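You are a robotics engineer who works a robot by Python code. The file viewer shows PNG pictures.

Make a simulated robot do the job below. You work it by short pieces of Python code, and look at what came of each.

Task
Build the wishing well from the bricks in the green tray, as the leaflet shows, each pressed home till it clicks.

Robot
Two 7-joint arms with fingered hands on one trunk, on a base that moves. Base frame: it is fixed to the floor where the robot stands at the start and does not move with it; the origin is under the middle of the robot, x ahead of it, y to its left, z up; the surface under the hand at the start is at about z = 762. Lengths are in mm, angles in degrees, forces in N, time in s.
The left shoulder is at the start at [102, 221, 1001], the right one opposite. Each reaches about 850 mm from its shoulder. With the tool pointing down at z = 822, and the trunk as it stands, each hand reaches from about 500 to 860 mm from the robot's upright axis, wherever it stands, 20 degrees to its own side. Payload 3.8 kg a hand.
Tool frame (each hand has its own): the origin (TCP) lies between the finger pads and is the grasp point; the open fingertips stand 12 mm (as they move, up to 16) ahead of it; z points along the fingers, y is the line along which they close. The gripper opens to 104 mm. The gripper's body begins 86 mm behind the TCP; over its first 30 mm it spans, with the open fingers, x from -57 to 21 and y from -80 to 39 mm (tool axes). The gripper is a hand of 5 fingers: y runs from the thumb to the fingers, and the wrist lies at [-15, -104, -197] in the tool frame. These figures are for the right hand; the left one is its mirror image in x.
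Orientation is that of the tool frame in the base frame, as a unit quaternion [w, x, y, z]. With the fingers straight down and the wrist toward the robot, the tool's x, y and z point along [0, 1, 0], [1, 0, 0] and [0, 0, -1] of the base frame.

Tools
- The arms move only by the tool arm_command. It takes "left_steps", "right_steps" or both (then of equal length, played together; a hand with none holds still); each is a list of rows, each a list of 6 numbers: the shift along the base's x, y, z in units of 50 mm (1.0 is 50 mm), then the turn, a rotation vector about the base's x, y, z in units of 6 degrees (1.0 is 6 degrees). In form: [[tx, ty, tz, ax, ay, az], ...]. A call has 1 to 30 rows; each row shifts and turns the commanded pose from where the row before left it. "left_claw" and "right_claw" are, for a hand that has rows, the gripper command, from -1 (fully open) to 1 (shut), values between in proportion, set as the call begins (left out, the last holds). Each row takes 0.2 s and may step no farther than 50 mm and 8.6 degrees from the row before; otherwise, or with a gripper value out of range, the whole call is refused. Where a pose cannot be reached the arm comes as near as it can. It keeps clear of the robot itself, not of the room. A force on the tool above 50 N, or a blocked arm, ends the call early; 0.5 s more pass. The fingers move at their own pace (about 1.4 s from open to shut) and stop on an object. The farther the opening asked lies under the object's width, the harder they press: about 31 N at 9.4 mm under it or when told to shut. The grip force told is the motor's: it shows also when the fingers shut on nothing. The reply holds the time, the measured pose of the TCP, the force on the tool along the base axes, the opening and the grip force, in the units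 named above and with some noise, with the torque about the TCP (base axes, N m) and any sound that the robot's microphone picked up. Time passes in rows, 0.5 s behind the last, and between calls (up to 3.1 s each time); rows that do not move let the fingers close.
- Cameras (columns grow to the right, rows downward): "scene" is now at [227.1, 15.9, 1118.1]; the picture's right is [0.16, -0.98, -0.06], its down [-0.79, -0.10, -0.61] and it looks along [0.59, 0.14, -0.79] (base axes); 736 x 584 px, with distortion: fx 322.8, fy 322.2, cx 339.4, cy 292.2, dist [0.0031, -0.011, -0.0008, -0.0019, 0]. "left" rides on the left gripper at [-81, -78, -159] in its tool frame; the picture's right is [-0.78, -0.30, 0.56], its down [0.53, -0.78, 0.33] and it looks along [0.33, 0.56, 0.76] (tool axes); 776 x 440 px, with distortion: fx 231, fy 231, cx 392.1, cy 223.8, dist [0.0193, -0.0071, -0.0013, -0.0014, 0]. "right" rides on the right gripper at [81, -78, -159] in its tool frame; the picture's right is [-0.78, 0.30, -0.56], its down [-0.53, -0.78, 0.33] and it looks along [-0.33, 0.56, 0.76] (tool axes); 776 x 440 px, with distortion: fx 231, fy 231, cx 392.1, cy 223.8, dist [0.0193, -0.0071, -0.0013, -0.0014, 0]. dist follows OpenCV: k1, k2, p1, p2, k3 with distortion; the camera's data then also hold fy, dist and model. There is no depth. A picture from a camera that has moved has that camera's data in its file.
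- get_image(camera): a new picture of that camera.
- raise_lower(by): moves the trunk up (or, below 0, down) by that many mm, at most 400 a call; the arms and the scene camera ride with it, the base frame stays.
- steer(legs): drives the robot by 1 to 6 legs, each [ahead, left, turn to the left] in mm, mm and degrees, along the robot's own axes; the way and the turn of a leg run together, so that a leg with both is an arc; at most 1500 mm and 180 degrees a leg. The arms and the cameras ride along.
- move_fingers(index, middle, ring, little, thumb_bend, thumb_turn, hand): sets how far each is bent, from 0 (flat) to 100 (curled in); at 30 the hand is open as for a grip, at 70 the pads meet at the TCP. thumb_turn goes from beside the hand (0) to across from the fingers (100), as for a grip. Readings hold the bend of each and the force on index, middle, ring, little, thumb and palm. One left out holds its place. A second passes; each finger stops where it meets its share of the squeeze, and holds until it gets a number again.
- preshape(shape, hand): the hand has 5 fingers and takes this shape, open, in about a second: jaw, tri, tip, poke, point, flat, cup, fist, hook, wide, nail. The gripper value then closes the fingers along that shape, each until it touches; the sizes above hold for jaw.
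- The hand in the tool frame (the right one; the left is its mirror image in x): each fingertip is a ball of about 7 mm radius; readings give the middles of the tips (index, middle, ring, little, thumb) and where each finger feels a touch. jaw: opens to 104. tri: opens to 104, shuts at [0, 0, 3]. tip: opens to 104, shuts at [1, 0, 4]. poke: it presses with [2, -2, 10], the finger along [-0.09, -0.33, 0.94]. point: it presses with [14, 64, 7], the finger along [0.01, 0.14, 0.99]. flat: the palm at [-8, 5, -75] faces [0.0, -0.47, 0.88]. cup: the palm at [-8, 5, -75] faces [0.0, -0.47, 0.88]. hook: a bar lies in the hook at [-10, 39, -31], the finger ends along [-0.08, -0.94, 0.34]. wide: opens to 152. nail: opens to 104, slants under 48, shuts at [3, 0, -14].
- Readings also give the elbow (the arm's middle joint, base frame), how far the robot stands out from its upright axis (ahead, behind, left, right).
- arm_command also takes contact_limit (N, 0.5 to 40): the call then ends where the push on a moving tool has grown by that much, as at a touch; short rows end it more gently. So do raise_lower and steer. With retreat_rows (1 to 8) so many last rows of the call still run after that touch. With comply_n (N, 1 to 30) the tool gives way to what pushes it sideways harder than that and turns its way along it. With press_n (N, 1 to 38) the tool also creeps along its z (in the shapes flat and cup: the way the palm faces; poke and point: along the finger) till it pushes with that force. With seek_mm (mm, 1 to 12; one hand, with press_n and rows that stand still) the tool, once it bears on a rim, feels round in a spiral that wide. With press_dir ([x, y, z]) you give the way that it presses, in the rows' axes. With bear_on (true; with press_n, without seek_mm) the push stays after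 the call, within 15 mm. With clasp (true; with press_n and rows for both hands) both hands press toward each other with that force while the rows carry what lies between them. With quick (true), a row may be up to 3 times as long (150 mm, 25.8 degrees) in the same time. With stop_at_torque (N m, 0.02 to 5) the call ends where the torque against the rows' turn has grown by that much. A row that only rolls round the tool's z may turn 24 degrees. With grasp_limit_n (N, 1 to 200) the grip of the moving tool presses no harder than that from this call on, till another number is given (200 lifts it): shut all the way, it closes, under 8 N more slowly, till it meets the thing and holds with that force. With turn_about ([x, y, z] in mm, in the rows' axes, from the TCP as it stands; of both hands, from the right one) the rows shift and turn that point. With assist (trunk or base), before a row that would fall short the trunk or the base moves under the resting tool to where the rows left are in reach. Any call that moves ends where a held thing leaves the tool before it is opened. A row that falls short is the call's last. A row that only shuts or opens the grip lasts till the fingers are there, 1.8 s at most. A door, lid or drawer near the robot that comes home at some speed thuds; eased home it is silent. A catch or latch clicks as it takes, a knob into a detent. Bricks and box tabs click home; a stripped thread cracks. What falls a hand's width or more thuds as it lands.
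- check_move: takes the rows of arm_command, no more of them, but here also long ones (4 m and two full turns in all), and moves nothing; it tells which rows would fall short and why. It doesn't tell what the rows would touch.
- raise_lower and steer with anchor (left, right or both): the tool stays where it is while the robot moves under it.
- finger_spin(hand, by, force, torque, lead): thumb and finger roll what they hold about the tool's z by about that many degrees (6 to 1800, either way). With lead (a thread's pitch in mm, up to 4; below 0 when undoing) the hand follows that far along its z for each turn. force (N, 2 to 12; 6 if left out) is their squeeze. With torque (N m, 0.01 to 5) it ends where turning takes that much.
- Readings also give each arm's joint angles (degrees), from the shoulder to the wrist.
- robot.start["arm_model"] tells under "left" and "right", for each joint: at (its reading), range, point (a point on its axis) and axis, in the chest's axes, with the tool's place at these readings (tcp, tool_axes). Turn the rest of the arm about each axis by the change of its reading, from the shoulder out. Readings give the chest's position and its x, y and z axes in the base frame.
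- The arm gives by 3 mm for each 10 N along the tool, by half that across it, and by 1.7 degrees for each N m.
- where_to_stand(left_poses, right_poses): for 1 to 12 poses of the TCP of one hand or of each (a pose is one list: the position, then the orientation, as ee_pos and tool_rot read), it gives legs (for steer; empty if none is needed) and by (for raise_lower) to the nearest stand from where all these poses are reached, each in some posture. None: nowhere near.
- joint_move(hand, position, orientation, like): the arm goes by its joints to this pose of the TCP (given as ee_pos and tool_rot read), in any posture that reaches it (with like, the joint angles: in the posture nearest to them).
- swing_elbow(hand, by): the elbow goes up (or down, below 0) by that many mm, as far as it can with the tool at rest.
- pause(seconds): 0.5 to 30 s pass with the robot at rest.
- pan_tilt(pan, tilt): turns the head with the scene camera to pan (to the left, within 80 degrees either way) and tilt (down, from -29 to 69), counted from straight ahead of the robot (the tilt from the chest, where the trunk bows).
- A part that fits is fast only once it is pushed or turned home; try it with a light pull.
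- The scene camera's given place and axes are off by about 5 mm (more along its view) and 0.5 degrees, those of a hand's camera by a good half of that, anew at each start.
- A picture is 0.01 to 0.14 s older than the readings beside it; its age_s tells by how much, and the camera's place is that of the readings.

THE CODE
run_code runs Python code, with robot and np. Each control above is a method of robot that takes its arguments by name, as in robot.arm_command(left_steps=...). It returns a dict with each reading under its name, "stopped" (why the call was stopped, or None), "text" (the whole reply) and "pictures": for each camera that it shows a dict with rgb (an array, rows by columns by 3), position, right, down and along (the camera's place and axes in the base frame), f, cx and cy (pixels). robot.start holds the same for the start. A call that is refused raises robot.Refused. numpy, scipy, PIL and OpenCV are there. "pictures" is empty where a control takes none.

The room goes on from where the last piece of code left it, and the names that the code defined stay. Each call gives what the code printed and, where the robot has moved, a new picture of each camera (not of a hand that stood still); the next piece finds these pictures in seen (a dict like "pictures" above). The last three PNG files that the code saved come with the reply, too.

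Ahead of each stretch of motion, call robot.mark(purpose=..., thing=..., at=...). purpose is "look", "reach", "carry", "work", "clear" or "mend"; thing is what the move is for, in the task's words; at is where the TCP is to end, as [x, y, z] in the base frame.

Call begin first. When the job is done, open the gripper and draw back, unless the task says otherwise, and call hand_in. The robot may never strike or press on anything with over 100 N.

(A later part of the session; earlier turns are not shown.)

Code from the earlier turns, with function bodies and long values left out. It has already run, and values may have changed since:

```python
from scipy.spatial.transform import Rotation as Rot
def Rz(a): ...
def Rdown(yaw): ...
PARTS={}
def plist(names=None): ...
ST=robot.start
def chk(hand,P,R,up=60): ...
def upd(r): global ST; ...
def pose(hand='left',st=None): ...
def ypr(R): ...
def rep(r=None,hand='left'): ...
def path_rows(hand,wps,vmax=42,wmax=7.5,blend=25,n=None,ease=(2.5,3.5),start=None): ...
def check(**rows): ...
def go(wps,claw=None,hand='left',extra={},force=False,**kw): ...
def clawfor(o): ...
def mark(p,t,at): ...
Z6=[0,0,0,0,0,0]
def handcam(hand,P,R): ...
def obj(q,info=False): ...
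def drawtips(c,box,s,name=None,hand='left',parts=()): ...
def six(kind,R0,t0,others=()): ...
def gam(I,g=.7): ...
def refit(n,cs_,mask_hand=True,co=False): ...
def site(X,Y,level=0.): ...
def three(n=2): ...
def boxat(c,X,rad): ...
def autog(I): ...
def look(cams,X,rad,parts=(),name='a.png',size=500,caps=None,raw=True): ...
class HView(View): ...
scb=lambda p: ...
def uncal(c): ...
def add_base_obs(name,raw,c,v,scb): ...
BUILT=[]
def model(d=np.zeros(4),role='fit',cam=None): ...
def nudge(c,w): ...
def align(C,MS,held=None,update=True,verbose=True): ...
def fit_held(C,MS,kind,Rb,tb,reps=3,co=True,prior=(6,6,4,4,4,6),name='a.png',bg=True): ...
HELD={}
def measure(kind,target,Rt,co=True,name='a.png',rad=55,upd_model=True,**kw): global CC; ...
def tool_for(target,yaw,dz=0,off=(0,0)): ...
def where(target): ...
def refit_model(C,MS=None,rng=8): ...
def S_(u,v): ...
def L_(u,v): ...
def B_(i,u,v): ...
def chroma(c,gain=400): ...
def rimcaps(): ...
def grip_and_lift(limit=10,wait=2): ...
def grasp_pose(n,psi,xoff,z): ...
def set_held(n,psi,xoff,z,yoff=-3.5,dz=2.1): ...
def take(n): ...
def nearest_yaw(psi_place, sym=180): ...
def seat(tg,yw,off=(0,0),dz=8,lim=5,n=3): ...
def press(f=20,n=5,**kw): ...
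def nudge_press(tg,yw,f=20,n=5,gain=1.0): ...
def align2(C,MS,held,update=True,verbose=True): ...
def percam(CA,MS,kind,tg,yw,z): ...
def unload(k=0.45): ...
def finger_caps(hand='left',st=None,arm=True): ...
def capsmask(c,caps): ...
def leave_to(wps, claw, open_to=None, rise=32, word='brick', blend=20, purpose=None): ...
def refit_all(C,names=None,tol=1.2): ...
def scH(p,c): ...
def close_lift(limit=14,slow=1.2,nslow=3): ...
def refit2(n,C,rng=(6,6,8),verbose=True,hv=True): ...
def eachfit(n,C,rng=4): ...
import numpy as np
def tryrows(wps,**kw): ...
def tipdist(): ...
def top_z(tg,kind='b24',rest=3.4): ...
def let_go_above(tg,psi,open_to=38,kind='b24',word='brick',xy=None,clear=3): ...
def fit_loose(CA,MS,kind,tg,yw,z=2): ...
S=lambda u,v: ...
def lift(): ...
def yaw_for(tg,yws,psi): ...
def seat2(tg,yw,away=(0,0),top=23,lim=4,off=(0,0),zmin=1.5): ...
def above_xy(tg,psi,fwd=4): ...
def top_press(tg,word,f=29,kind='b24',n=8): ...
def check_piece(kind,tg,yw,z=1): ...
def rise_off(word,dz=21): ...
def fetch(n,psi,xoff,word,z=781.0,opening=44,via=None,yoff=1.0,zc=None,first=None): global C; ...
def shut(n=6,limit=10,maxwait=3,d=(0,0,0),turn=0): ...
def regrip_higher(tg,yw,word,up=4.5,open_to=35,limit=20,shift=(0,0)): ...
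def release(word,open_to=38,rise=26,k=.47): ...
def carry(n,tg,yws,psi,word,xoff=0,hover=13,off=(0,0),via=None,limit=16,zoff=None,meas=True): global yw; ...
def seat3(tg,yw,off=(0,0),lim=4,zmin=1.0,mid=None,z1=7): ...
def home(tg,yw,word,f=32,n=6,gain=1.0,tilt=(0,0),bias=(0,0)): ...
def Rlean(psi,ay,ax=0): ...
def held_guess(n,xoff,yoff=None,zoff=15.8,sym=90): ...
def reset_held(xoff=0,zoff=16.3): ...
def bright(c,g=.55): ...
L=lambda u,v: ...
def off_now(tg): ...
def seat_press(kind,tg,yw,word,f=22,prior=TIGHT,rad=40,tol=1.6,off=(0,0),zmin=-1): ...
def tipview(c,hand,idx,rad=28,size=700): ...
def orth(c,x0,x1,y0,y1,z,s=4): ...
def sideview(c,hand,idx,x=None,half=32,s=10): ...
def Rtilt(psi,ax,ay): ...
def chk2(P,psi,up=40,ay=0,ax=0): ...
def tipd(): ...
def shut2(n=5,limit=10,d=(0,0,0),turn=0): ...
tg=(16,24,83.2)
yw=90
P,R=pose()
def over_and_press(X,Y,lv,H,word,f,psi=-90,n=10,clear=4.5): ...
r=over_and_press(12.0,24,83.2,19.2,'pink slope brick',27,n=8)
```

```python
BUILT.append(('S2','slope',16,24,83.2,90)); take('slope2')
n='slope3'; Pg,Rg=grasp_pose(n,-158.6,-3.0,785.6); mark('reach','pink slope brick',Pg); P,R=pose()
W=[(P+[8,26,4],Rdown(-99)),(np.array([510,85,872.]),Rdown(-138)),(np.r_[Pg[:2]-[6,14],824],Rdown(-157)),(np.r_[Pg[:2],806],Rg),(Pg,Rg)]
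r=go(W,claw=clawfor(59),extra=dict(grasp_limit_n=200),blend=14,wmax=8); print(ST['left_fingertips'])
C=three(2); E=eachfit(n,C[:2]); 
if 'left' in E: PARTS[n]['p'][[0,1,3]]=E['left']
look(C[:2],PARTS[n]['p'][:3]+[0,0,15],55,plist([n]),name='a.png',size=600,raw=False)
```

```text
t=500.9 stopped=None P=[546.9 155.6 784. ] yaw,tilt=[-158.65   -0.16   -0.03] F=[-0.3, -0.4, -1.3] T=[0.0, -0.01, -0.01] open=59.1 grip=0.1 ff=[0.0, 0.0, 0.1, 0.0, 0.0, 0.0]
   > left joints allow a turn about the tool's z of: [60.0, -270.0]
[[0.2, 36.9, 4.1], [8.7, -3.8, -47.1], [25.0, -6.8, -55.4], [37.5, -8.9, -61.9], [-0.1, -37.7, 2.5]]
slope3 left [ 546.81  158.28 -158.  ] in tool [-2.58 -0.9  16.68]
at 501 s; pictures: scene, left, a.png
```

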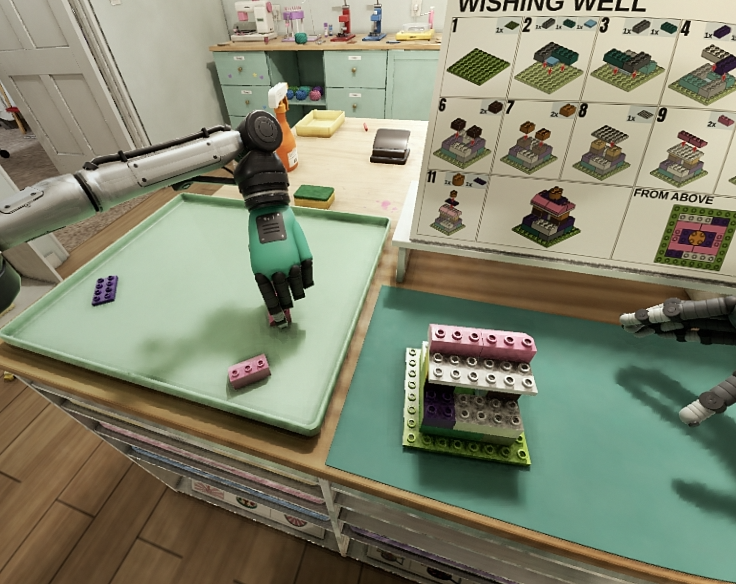

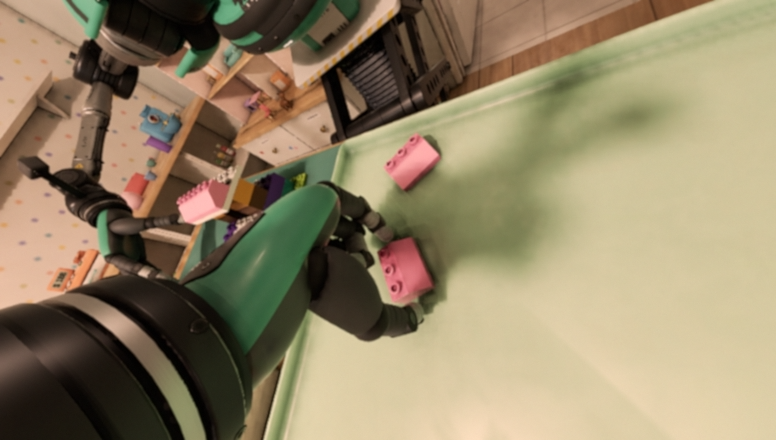

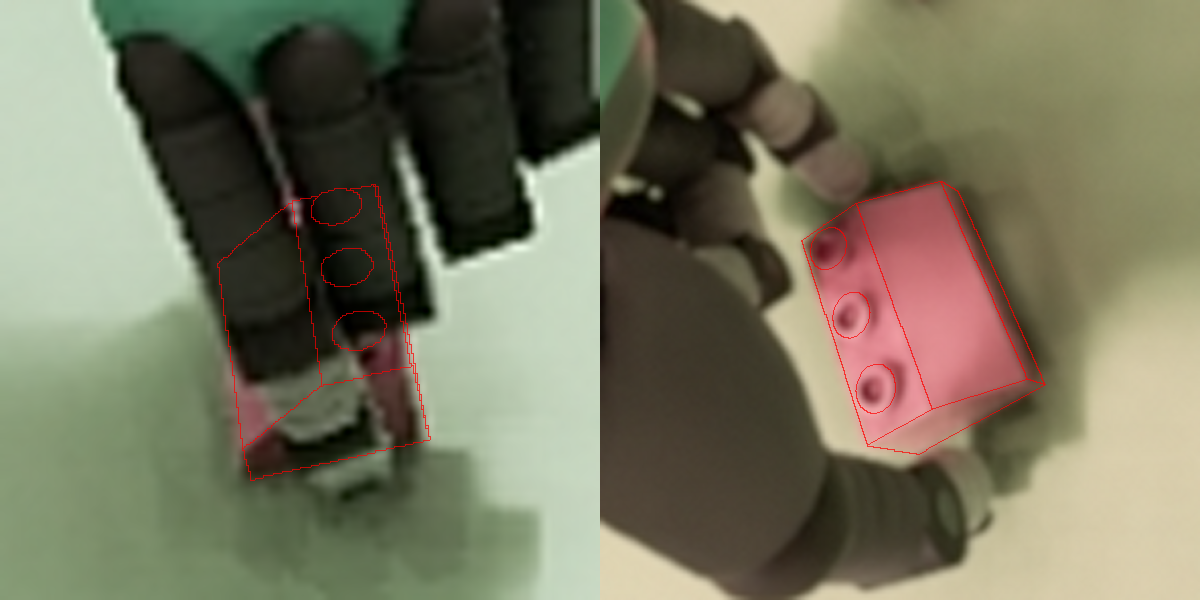

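```python
ok=shut2(d=(0,0,0.9),turn=0.6); print(ok)
tg=(-16,-24,83.2); yw=-90
if ok and abs(tipd()-58.5)<3:
    P,R=pose(); HELD['kind']='slope'; HELD['name']=n; HELD['R']=R.T@Rz(ypr(R)[0]); HELD['t']=np.array([-2.8,-1.4,18.0])
    Ph,Rh=tool_for(tg,yw,11,(-3.5,0)); print(Ph,ypr(Rh)); mark('carry','pink slope brick',tool_for(tg,yw,3)[0])
    if lift():
        P,R=pose()
        r=go([(P+[-18,-28,30],Rdown(-150)),(np.array([455,30,902.]),Rdown(-112)),(np.r_[Ph[:2]+[-3,55],Ph[2]+21],Rdown(-94)),(np.r_[Ph[:2]+[-2,3],Ph[2]+15],Rh),(Ph,Rh)],blend=14,wmax=8)
        print(tipd())
        if not r['stopped']: measure('slope',tg,yw,co=False,prior=(1.5,1.5,1.5,2,3,1.5),rad=50)
```

```text
t=502.4 stopped=None P=[547.5 156.5 786.9] yaw,tilt=[-158.08   -0.16   -0.03] F=[-0.3, -0.4, 0.6] T=[0.03, 0.0, -0.02] open=42.3 grip=10.2 ff=[9.2, 0.0, 0.1, 0.1, 9.2, 0.0]
   > left_mean force: [0.04, -0.29, 0.14]
   > left_touch: [[0.0, 21.9, 4.4], -, -, -, [0.4, -25.0, 3.4]]
   > right_mean force: [-0.21, 0.03, 0.2]
   > left joints allow a turn about the tool's z of: [60.0, -270.0]
tipd 57.4 [0.1, 27.0, 3.6] [0.1, -30.4, 2.6]
True
[ 413.22 -117.17  880.81] [-92.62  -0.04  -0.16]
t=503.5 stopped=None P=[548.  155.7 812.9] yaw,tilt=[-158.08   -0.16   -0.03] F=[-0.2, -0.4, 0.5] T=[0.02, -0.02, -0.03] open=42.3 grip=9.4 ff=[9.2, 0.0, 0.0, 0.1, 9.2, 0.0]
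   > left_touch: [[0.3, 23.0, 4.1], -, -, -, [0.3, -25.3, 3.5]]
   > left joints allow a turn about the tool's z of: [60.0, -290.0]
tipdist 43.05
t=506.3 stopped=None P=[ 412.7 -118.3  880. ] yaw,tilt=[-92.41   0.11  -0.12] F=[-0.5, -0.7, 0.1] T=[0.01, 0.03, 0.0] open=41.7 grip=10.4 ff=[10.0, 0.0, 0.0, 0.1, 9.8, 0.0]
   > left_touch: [[0.1, 22.8, 3.6], -, -, -, [0.7, -25.2, 3.6]]
   > left joints allow a turn about the tool's z of: [150.0, -120.0]
56.9
model shift [ 0.81 -0.33 -0.94 -0.03] per camera [array([0.23, 0.08, 0.11]), array([ 0.03,  0.15, -0.02]), array([-0.13, -0.02, -0.05])]
fit [ 0.86  1.13 -0.32  0.88 -1.65  0.13] sd [0.05 0.04 0.05 0.09 0.13 0.08] views 3
piece - site [-3.99  0.33  9.87] turn err [ 1.03 -1.61  0.38] in tool [-1.99 -2.56 18.33] [ 0.98  1.45 -0.13]
at 506 s; pictures: scene, left, a.png
```

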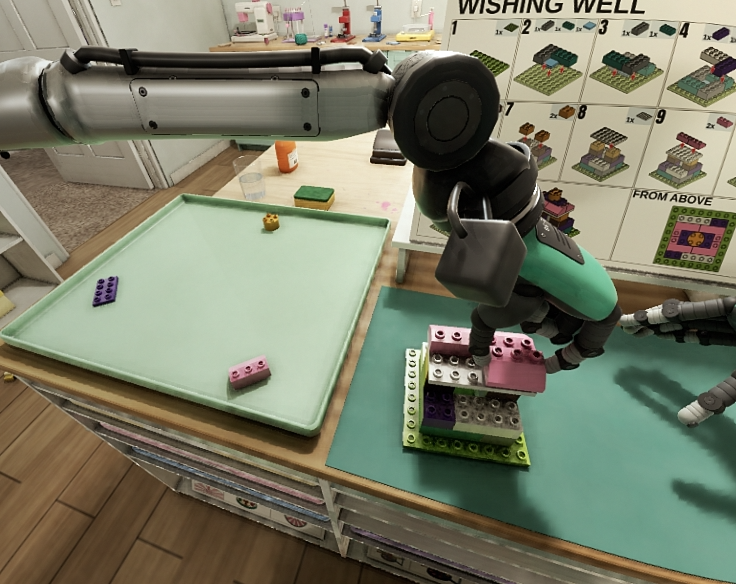

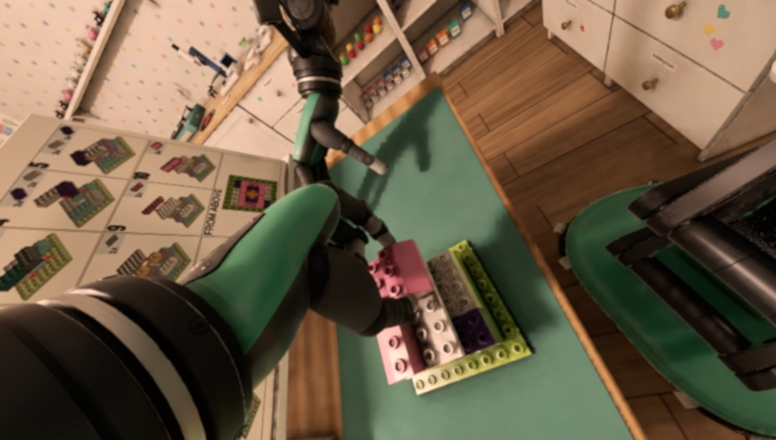

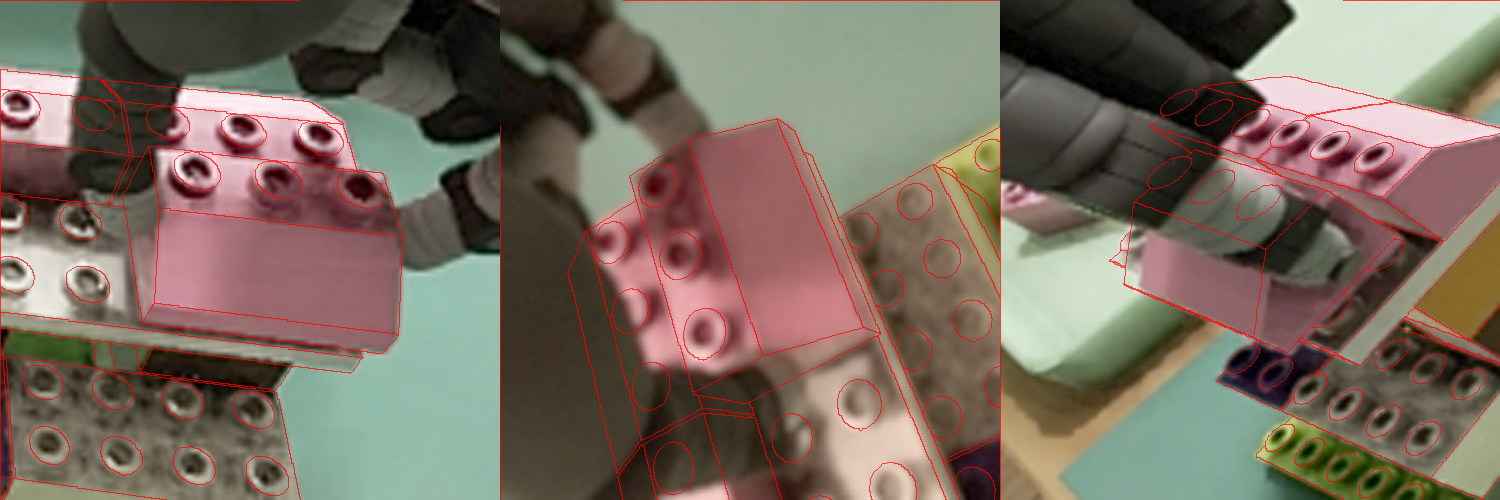

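```python
seat3(tg,yw,off=(-0.35,0.3),lim=3,zmin=-1,z1=6.5); print(tipd())
measure('slope',tg,yw,co=False,prior=(1.5,1.5,1.5,2,2,1.5),rad=45); print(off_now(tg))
```

```text
t=507.9 stopped=stopped in row 5 (left hand): the force on the tool changed by as much as was asked; the commanded pose now lies on the row's line, as far along as the tool got P=[ 416.9 -117.9  874.7] yaw,tilt=[-92.86  -1.     1.29] F=[0.5, 0.3, 0.6] T=[0.01, 0.01, 0.05] open=42.1 grip=9.8 ff=[9.6, 0.0, 0.0, 0.0, 10.5, 0.0]
   > left_touch: [[-0.2, 23.6, 4.1], -, -, -, [0.2, -24.8, 3.2]]
   > left joints allow a turn about the tool's z of: [150.0, -130.0]
   > stopped in row 5 (left hand): the force on the tool changed by as much as was asked; the commanded pose now lies on the row's line, as far along as the tool got
   piece-site (if no slip) [-0.22  0.56  4.57]
57.5
model shift [ 0.29 -0.04 -1.   -0.16] per camera [array([0.12, 0.  , 0.07]), array([0.33, 0.42, 0.01]), array([-0.2 , -0.03, -0.08])]
fit [ 0.64 -0.7  -1.21 -0.36  0.93 -0.26] sd [0.02 0.02 0.02 0.05 0.09 0.04] views 3
piece - site [ 0.23 -0.12  3.36] turn err [-0.44  0.72 -0.17] in tool [-1.28 -1.92 19.54] [0.58 0.53 0.12]
[ 0.23 -0.12  3.36]
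at 508 s; pictures: scene, left, a.png
```

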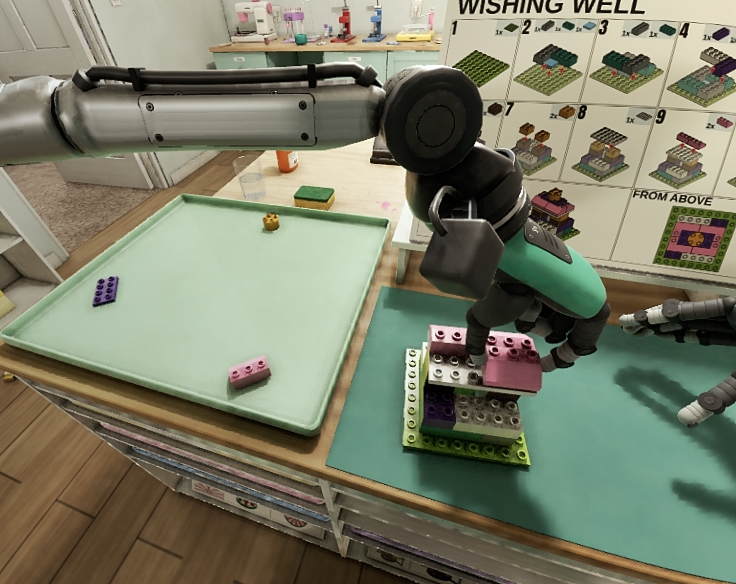

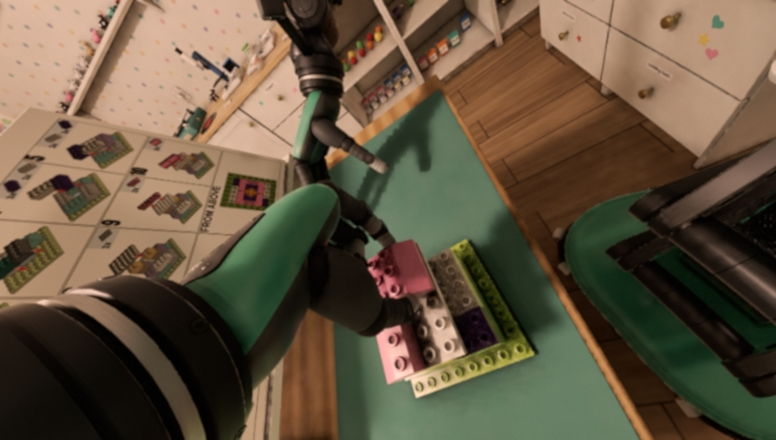

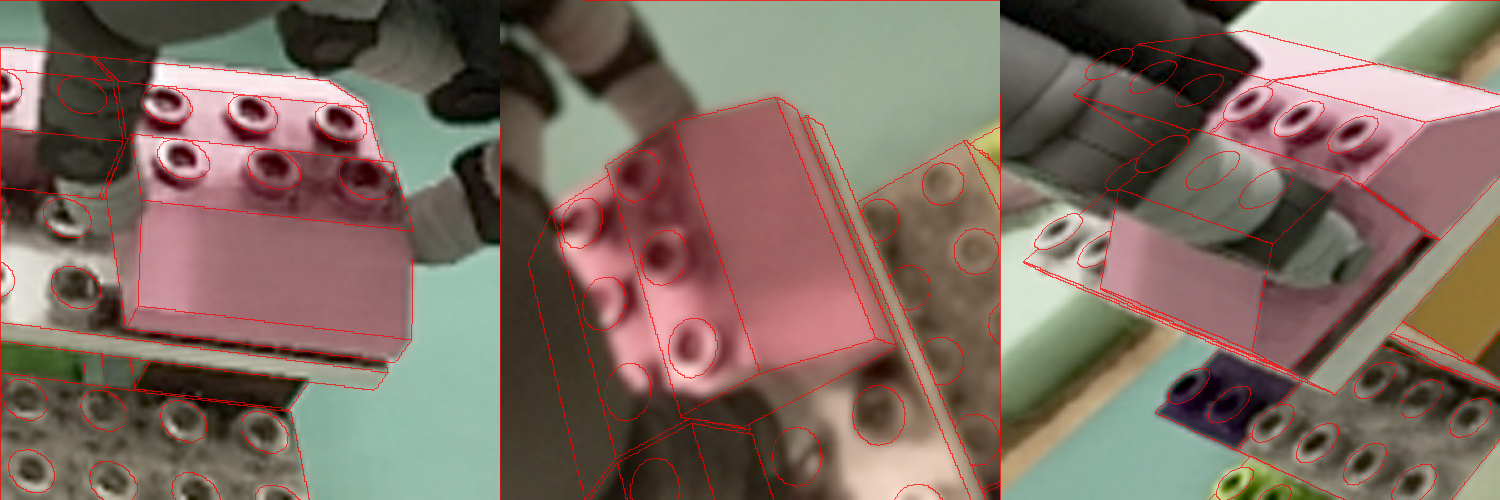

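```python
mark('work','pink slope brick',tool_for(tg,yw,0)[0])
r=upd(robot.arm_command(left_steps=[Z6]*3,left_claw=1,grasp_limit_n=27,press_n=3,press_dir=[0,0,-1])); rep(r); print(tipd())
if not r['stopped']:
    r=press(27,5); print(tipd(),r.get('heard'))
    if 'click' in str(r.get('heard')):
        release('pink slope brick',59,k=.48); res=check_piece('slope',tg,yw,0.2)
```

```text
t=508.6 stopped=None P=[ 416.7 -117.8  874.3] yaw,tilt=[-92.98  -1.     1.17] F=[0.6, -0.1, 4.6] T=[0.04, 0.0, -0.07] open=36.8 grip=26.8 ff=[27.4, 0.1, 0.0, 0.1, 26.6, 0.0]
   > left_mean force: [-0.03, 0.41, 1.48]
   > left_touch: [[0.2, 23.3, 3.9], -, -, -, [0.2, -24.9, 3.1]]
   > right_mean force: [-0.31, 0.21, -0.05]
   > left joints allow a turn about the tool's z of: [150.0, -130.0]
56.0
t=509.9 stopped=None P=[ 415.7 -117.1  868.8] yaw,tilt=[-92.98  -1.35   0.84] F=[0.0, 1.7, 25.7] T=[0.3, -0.09, -0.04] open=37.3 grip=27.2 ff=[28.1, 0.0, 0.0, 0.0, 30.0, 0.1]
   > left_mean force: [-0.09, 2.42, 17.75]
   > left_touch: [[1.0, 23.0, 3.9], -, -, -, [0.4, -24.3, 2.8]]
   > right_mean force: [0.11, 0.1, 0.1]
   > left joints allow a turn about the tool's z of: [150.0, -140.0]
   > heard: click
56.0 click
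t=510.5 stopped=None P=[ 416.4 -116.8  871.4] yaw,tilt=[-92.98  -1.     1.06] F=[0.6, -0.2, 4.7] T=[0.08, -0.03, -0.04] open=37.3 grip=27.3 ff=[27.9, 0.0, 0.0, 0.0, 26.7, 0.0]
   > left_touch: [[0.9, 23.7, 4.3], -, -, -, [0.5, -24.0, 2.5]]
   > left joints allow a turn about the tool's z of: [150.0, -130.0]
t=512.1 stopped=None P=[ 417.1 -117.4  894.5] yaw,tilt=[-92.86  -1.12   1.17] F=[0.3, 0.6, -0.3] T=[-0.01, 0.03, -0.02] open=60.5 grip=0.1 ff=[0.0, 0.0, 0.0, 0.0, 0.0, 0.0]
   > left joints allow a turn about the tool's z of: [150.0, -130.0]
fit [ 0.33 -0.04 -0.44  0.   -0.48  0.19] sd [0.03 0.02 0.02 0.05 0.08 0.04] views 3
piece - site [ 0.33 -0.02 -0.24] turn [ 0.   -0.48  0.19]
at 512 s; pictures: scene, left, a.png
```

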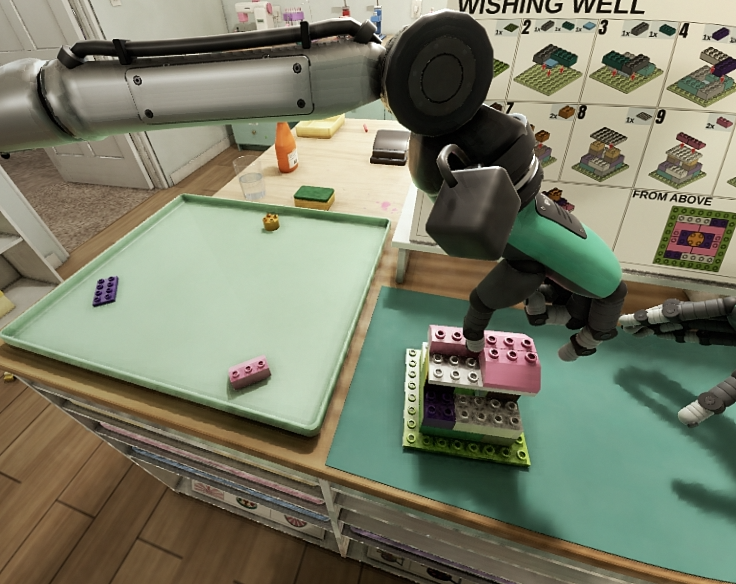

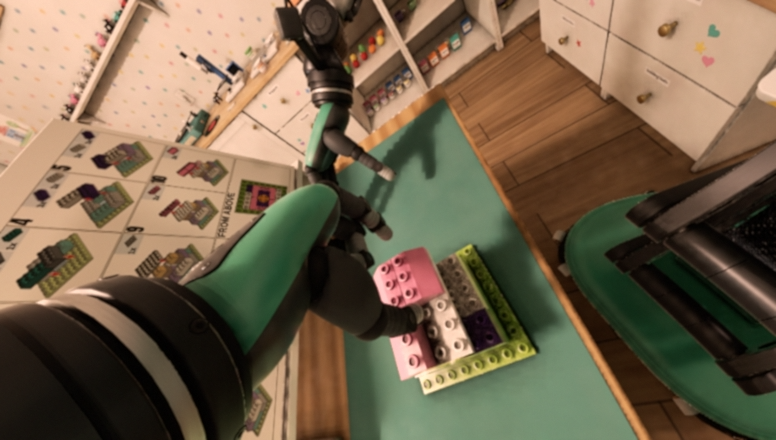

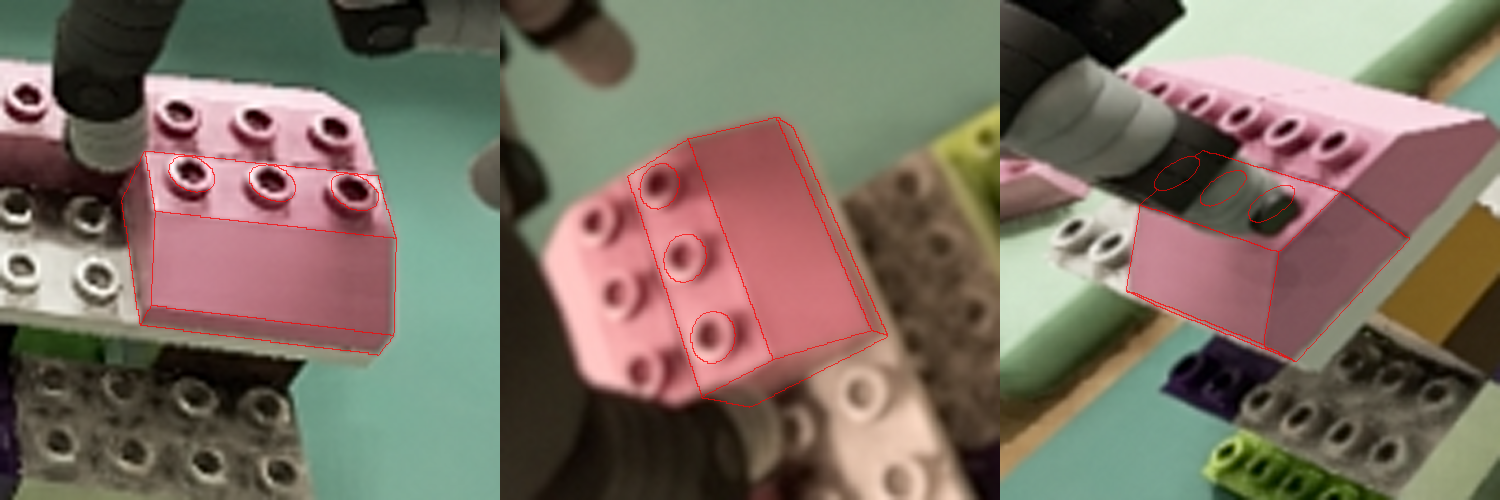

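```python
BUILT.append(('S3','slope',-16,-24,83.2,-90)); take('slope3')
n='slope4'; Pg,Rg=grasp_pose(n,-238,1.2,785.5); P,R=pose()
W=[(P+[0,26,5],Rdown(-104)),(np.array([432,40,895.]),Rdown(-170)),(np.r_[Pg[:2]-[3,22],830],Rdown(-232)),(np.r_[Pg[:2],807],Rg),(Pg,Rg)]
rows=path_rows('left',W,blend=14,wmax=8); ck=robot.check_move(left_steps=rows); print(len(rows),ck['text'][:400])
if 'every row' in ck['text']:
    mark('reach','pink slope brick',Pg)
    r=go(W,extra=dict(grasp_limit_n=200),blend=14,wmax=8); print(ST['left_fingertips'],ST['left_joint angles'])
    C=three(2); E=eachfit(n,C[:2]); 
    if 'left' in E: PARTS[n]['p'][[0,1,3]]=E['left']
    look(C[:2],PARTS[n]['p'][:3]+[0,0,15],55,plist([n]),name='a.png',size=600,raw=False)
```

```text
22 every row is in reach
left fingertips at the last pose, as now bent (base frame): [[423.0, 201.0, 782.0], [436.0, 161.0, 833.0], [424.0, 151.0, 843.0], [416.0, 144.0, 849.0], [462.0, 137.0, 783.0]]
t=517.0 stopped=None P=[441.8 168.6 787. ] yaw,tilt=[122.05  -0.08  -0.14] F=[-0.4, 0.4, -0.5] T=[-0.01, -0.01, -0.03] open=60.4 grip=0.1 ff=[0.1, 0.0, 0.0, 0.0, 0.0, 0.0]
   > left joints allow a turn about the tool's z of: [10.0, -210.0]
[[-0.7, 36.8, 5.1], [9.5, -4.3, -47.7], [24.8, -7.6, -56.1], [37.8, -7.6, -61.7], [-0.8, -38.2, 3.1]] [130.7, 33.1, -115.8, 109.3, 110.5, -107.7, -168.1]
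slope4 scene [440.39 168.59 120.65] in tool [ 1.23  0.79 19.68]
slope4 left [441.37 168.25 121.62] in tool [ 0.58 -0.02 19.68]
at 517 s; pictures: scene, left, a.png
```

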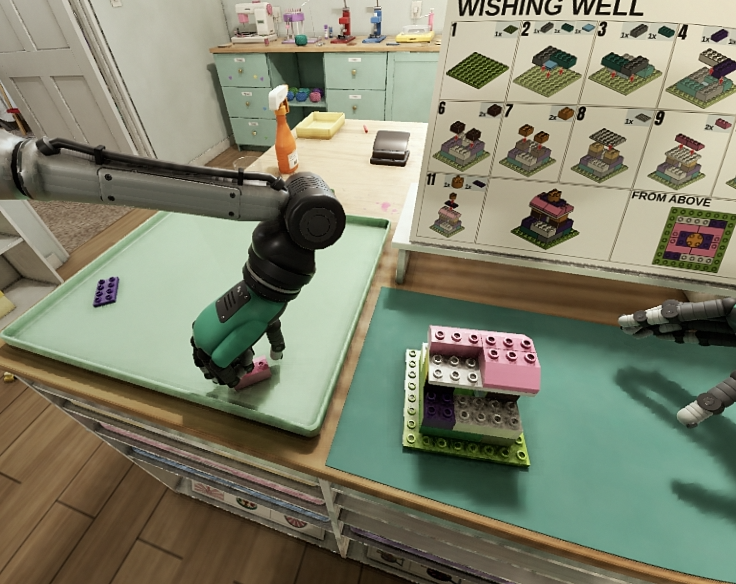

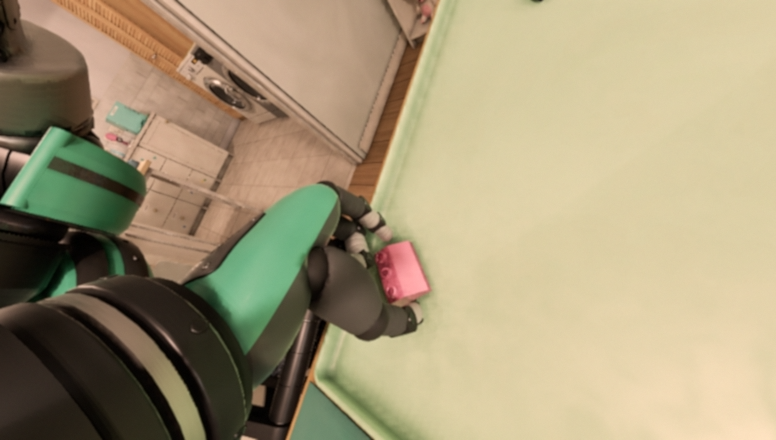

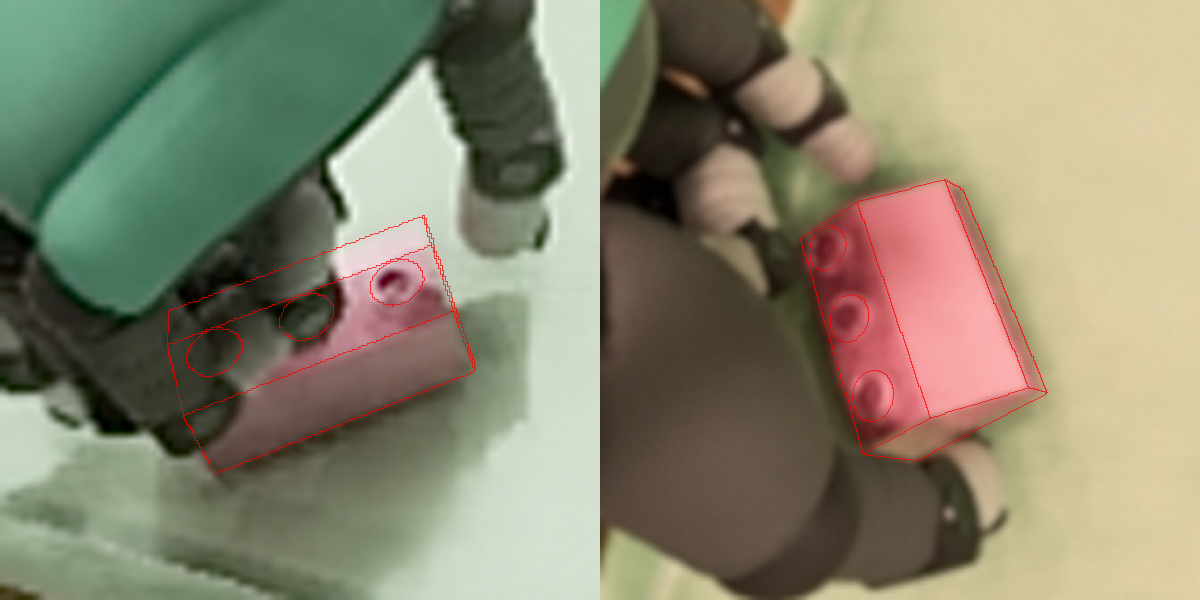

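```python
ok=shut2(d=(0,0,-0.9),turn=-0.5); print(ok)
tg=(-16,24,83.2); yw=-90
if ok and abs(tipd()-58.5)<3:
    P,R=pose(); HELD['kind']='slope'; HELD['name']=n; HELD['R']=R.T@Rz(ypr(R)[0]); HELD['t']=np.array([1.6,-1.6,18.8])
    Ph,Rh=tool_for(tg,yw,23,(-3.5,3)); print(Ph,ypr(Rh)); mark('carry','pink slope brick',tool_for(tg,yw,12)[0])
    if lift():
        P,R=pose()
        r=go([(P+[-2,-18,32],Rdown(-228)),(np.array([425,60,892.]),Rdown(-165)),(np.r_[Ph[:2]+[-3,50],Ph[2]+12],Rdown(-100)),(np.r_[Ph[:2]+[-1,5],Ph[2]+7],Rh),(Ph,Rh)],blend=14,wmax=8,extra=dict(grasp_limit_n=6))
        print(tipd())
        if not r['stopped']: measure('slope',tg,yw,co=False,prior=(1.5,1.5,1.5,2,3,1.5),rad=50)
```

```text
t=518.5 stopped=None P=[442.5 170.  786.2] yaw,tilt=[121.58  -0.08  -0.14] F=[0.2, 0.0, -0.4] T=[0.0, 0.01, 0.01] open=41.5 grip=10.2 ff=[9.1, 0.0, 0.0, 0.0, 9.1, 0.0]
   > left_mean force: [0.24, -0.07, -0.11]
   > left_touch: [[0.7, 22.0, 4.5], -, -, -, [-0.1, -25.9, 3.3]]
   > right_mean force: [0.25, -0.03, 0.05]
   > left joints allow a turn about the tool's z of: [0.0, -210.0]
tipd 56.7 [0.7, 27.3, 4.2] [-0.4, -29.4, 3.1]
True
[412.2 -66.9 893.6] [-92.74   0.15   0.07]
t=519.8 stopped=None P=[442.6 169.4 812.6] yaw,tilt=[121.58  -0.08  -0.14] F=[-1.2, -0.2, -0.5] T=[-0.01, 0.01, 0.01] open=40.6 grip=9.8 ff=[9.1, 0.0, 0.0, 0.0, 9.1, 0.0]
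   > left_touch: [[0.3, 22.8, 4.8], -, -, -, [0.6, -25.2, 2.2]]
   > left joints allow a turn about the tool's z of: [0.0, -210.0]
tipdist 42.15
t=524.6 stopped=None P=[412.5 -66.6 893.8] yaw,tilt=[-92.98   0.12   0.23] F=[0.0, -0.2, 0.7] T=[0.02, 0.03, -0.02] open=41.8 grip=6.4 ff=[5.8, 0.1, 0.0, 0.0, 5.8, 0.1]
   > left_touch: [[-0.5, 23.4, 4.2], -, -, -, [1.0, -24.1, 2.9]]
   > left joints allow a turn about the tool's z of: [160.0, -30.0]
56.6
model shift [-0.02 -0.1  -0.79  0.03] per camera [array([0.2 , 0.16, 0.07]), array([ 0.14, -0.07,  0.08]), array([-0.1 ,  0.  , -0.02])]
fit [-1.11 -0.02 -1.49  2.35  2.42  1.24] sd [0.03 0.04 0.02 0.08 0.1  0.06] views 3
piece - site [-4.34  3.33 21.71] turn err [2.31 2.58 0.99] in tool [ 0.5  -1.52 20.3 ] [ 2.07 -2.46 -1.25]
at 525 s; pictures: scene, left, a.png
```

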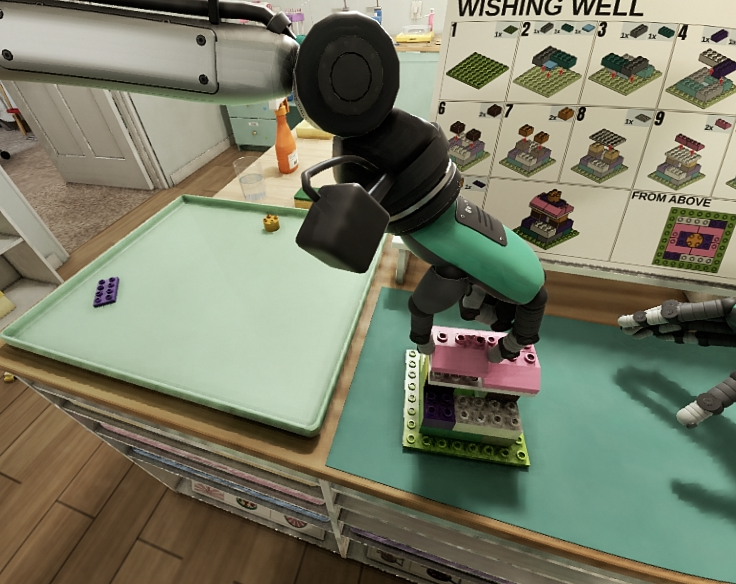

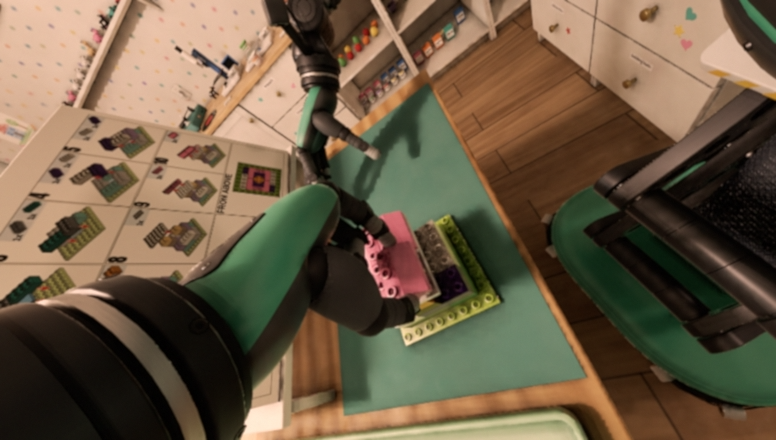

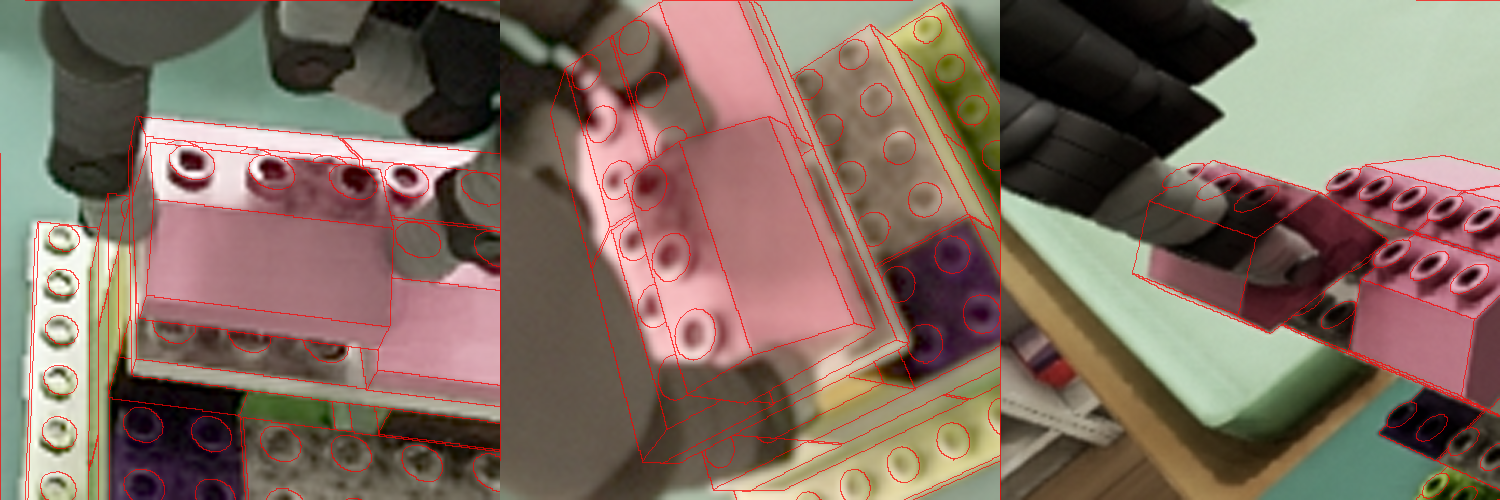

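```python
mark('carry','pink slope brick',tool_for(tg,yw,11)[0])
W=[tool_for(tg,yw,19.5,(-2.2,1.8)),tool_for(tg,yw,15,(-0.9,0.9))]
rows=path_rows('left',W,vmax=4,wmax=2,blend=1.2,ease=(1.0,1.0))+[[0,0,-1.5/50,0,0,0]]*4
r=upd(robot.arm_command(left_steps=rows,contact_limit=1.5,grasp_limit_n=5)); rep(r); where(tg); print(tipd())
measure('slope',tg,yw,co=False,prior=(1.5,1.5,1.5,2,3,1.5),rad=45)
```

```text
t=527.0 stopped=stopped in row 8 (left hand): the force on the tool changed by as much as was asked; the commanded pose now lies on the row's line, as far along as the tool got P=[414.1 -68.8 881.2] yaw,tilt=[-93.78  -2.37  -2.33] F=[-1.5, 1.2, 1.6] T=[0.0, -0.02, -0.01] open=41.3 grip=5.0 ff=[6.2, 0.0, 0.0, 0.0, 5.1, 0.0]
   > left_touch: [[1.3, 23.6, 5.8], -, -, -, [1.4, -24.9, 3.1]]
   > left joints allow a turn about the tool's z of: [160.0, -30.0]
   > stopped in row 8 (left hand): the force on the tool changed by as much as was asked; the commanded pose now lies on the row's line, as far along as the tool got
   piece-site (if no slip) [-1.67  0.36  9.1 ]
58.5
model shift [-0.08 -0.03 -0.75  0.02] per camera [array([0.23, 0.17, 0.08]), array([ 0.03, -0.08,  0.05]), array([-0.08,  0.  , -0.02])]
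fit [ 1.08  0.3   0.96 -0.4  -1.87 -0.73] sd [0.04 0.04 0.03 0.09 0.11 0.07] views 3
piece - site [-0.53  0.74 10.06] turn err [-0.56 -1.86 -0.57] in tool [ 1.6  -1.85 19.37] [ 1.76 -0.59 -0.49]
at 527 s; pictures: scene, left, a.png
```

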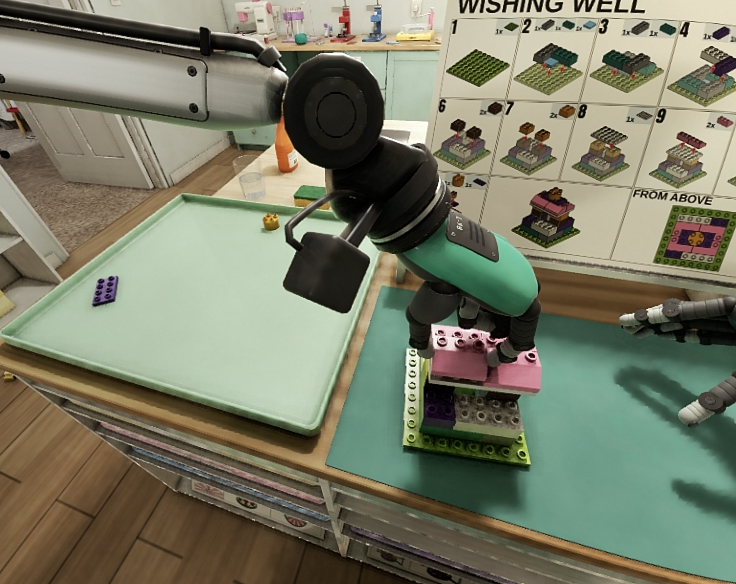

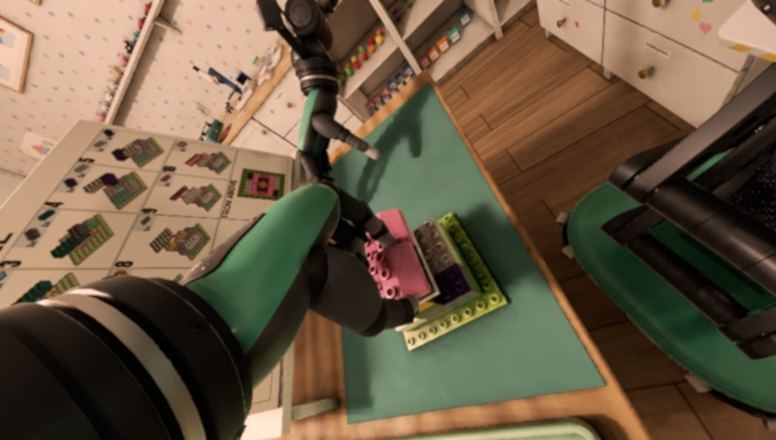

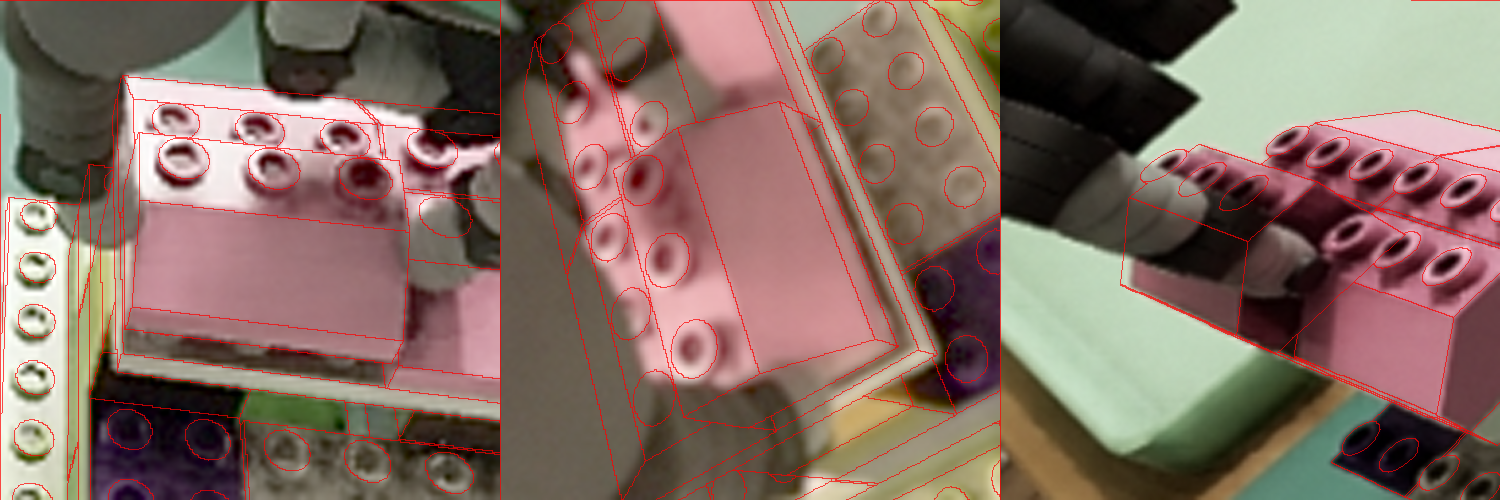

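```python
r=upd(robot.arm_command(left_steps=[[0.9/50,-0.55/50,0.5/50,0.3/6,1.2/6,0.4/6]])); rep(r); print(tipd())
measure('slope',tg,yw,co=False,prior=(1.5,1.5,1.5,2,3,1.5),rad=45)
```

```text
t=527.4 stopped=None P=[413.2 -68.8 881.3] yaw,tilt=[-93.44  -1.87  -1.32] F=[-1.5, -0.4, 0.3] T=[0.02, 0.04, 0.02] open=41.3 grip=4.9 ff=[6.0, 0.1, 0.0, 0.1, 5.2, 0.1]
   > left_touch: [[1.1, 24.6, 5.7], -, -, -, [1.5, -24.9, 2.7]]
   > left joints allow a turn about the tool's z of: [160.0, -30.0]
58.5
model shift [-0.09 -0.06 -0.75  0.04] per camera [array([0.27, 0.24, 0.08]), array([-0.34, -0.09, -0.09]), array([-0.04, -0.  , -0.01])]
fit [ 1.25  0.37  0.49 -0.3   1.9  -0.1 ] sd [0.04 0.04 0.03 0.1  0.12 0.08] views 3
piece - site [-0.46  1.36 10.62] turn err [-0.39  1.07 -0.38] in tool [ 2.83 -2.28 18.89] [ 1.35 -2.47 -0.43]
at 527 s; pictures: scene, a.png
```

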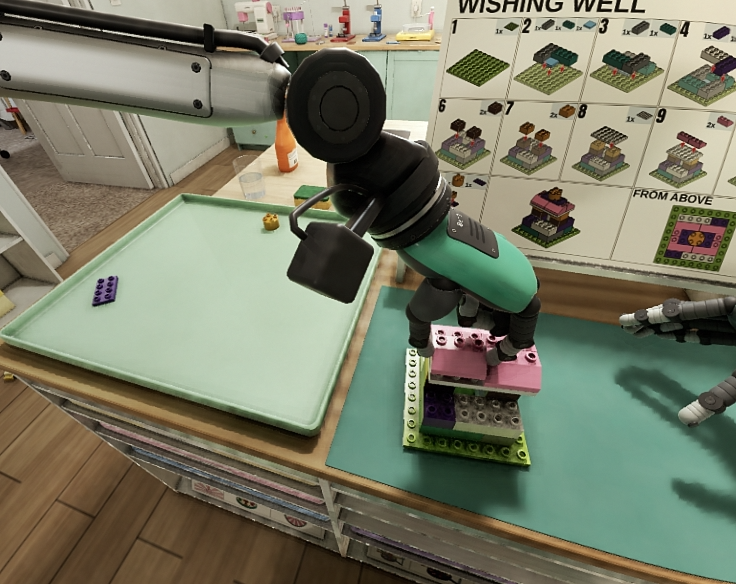

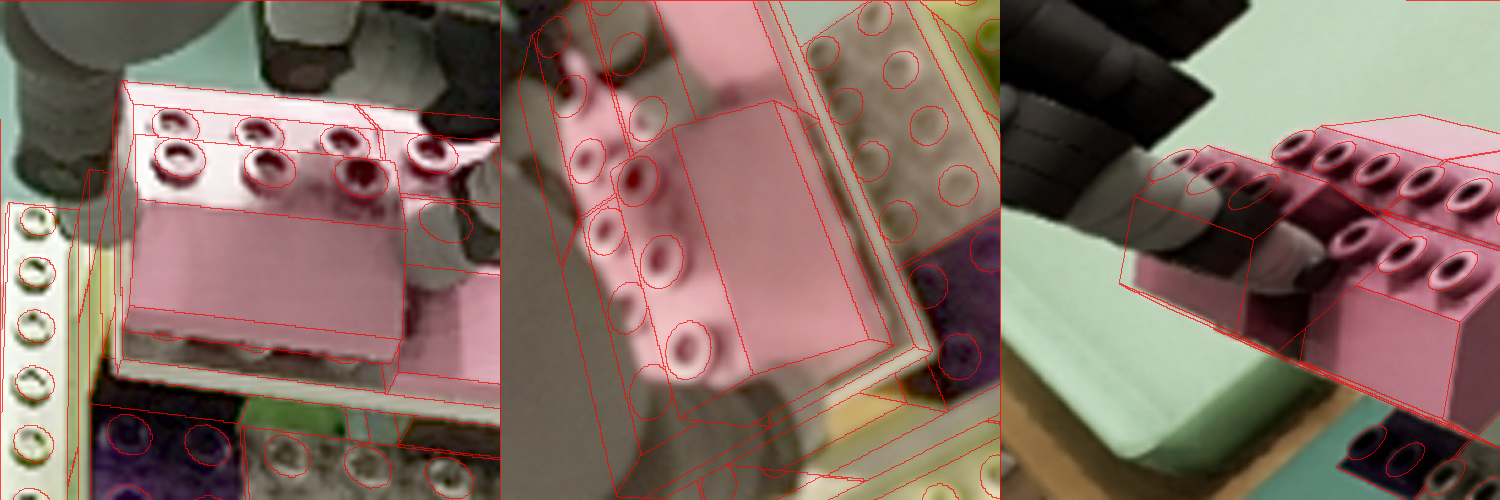

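```python
r=upd(robot.arm_command(left_steps=[[0.1/50,-0.9/50,1.5/50,0,0,0]])); rep(r); print(tipd())
measure('slope',tg,yw,co=False,prior=(1.5,1.5,1.5,2,2,1.5),rad=45)
```

```text
t=527.8 stopped=None P=[415.3 -69.2 882.4] yaw,tilt=[-93.44  -1.87  -1.21] F=[-0.6, 1.1, -0.3] T=[0.02, 0.03, -0.03] open=41.3 grip=5.6 ff=[5.8, 0.1, 0.0, 0.0, 5.5, 0.0]
   > left_touch: [[1.4, 23.9, 4.8], -, -, -, [0.4, -25.2, 3.1]]
   > left joints allow a turn about the tool's z of: [160.0, -30.0]
58.5
model shift [-0.    0.07 -0.79  0.02] per camera [array([0.29, 0.18, 0.11]), array([-0.27,  0.03, -0.11]), array([-0.04, -0.01, -0.01])]
fit [-1.85 -1.16  0.54 -2.09  0.5  -2.03] sd [0.06 0.05 0.05 0.13 0.2  0.1 ] views 3
piece - site [-0.15 -0.26 12.26] turn err [-2.45  1.68 -2.45] in tool [ 1.07 -0.99 18.35] [-0.76 -2.88  1.6 ]
at 528 s; pictures: scene, a.png
```

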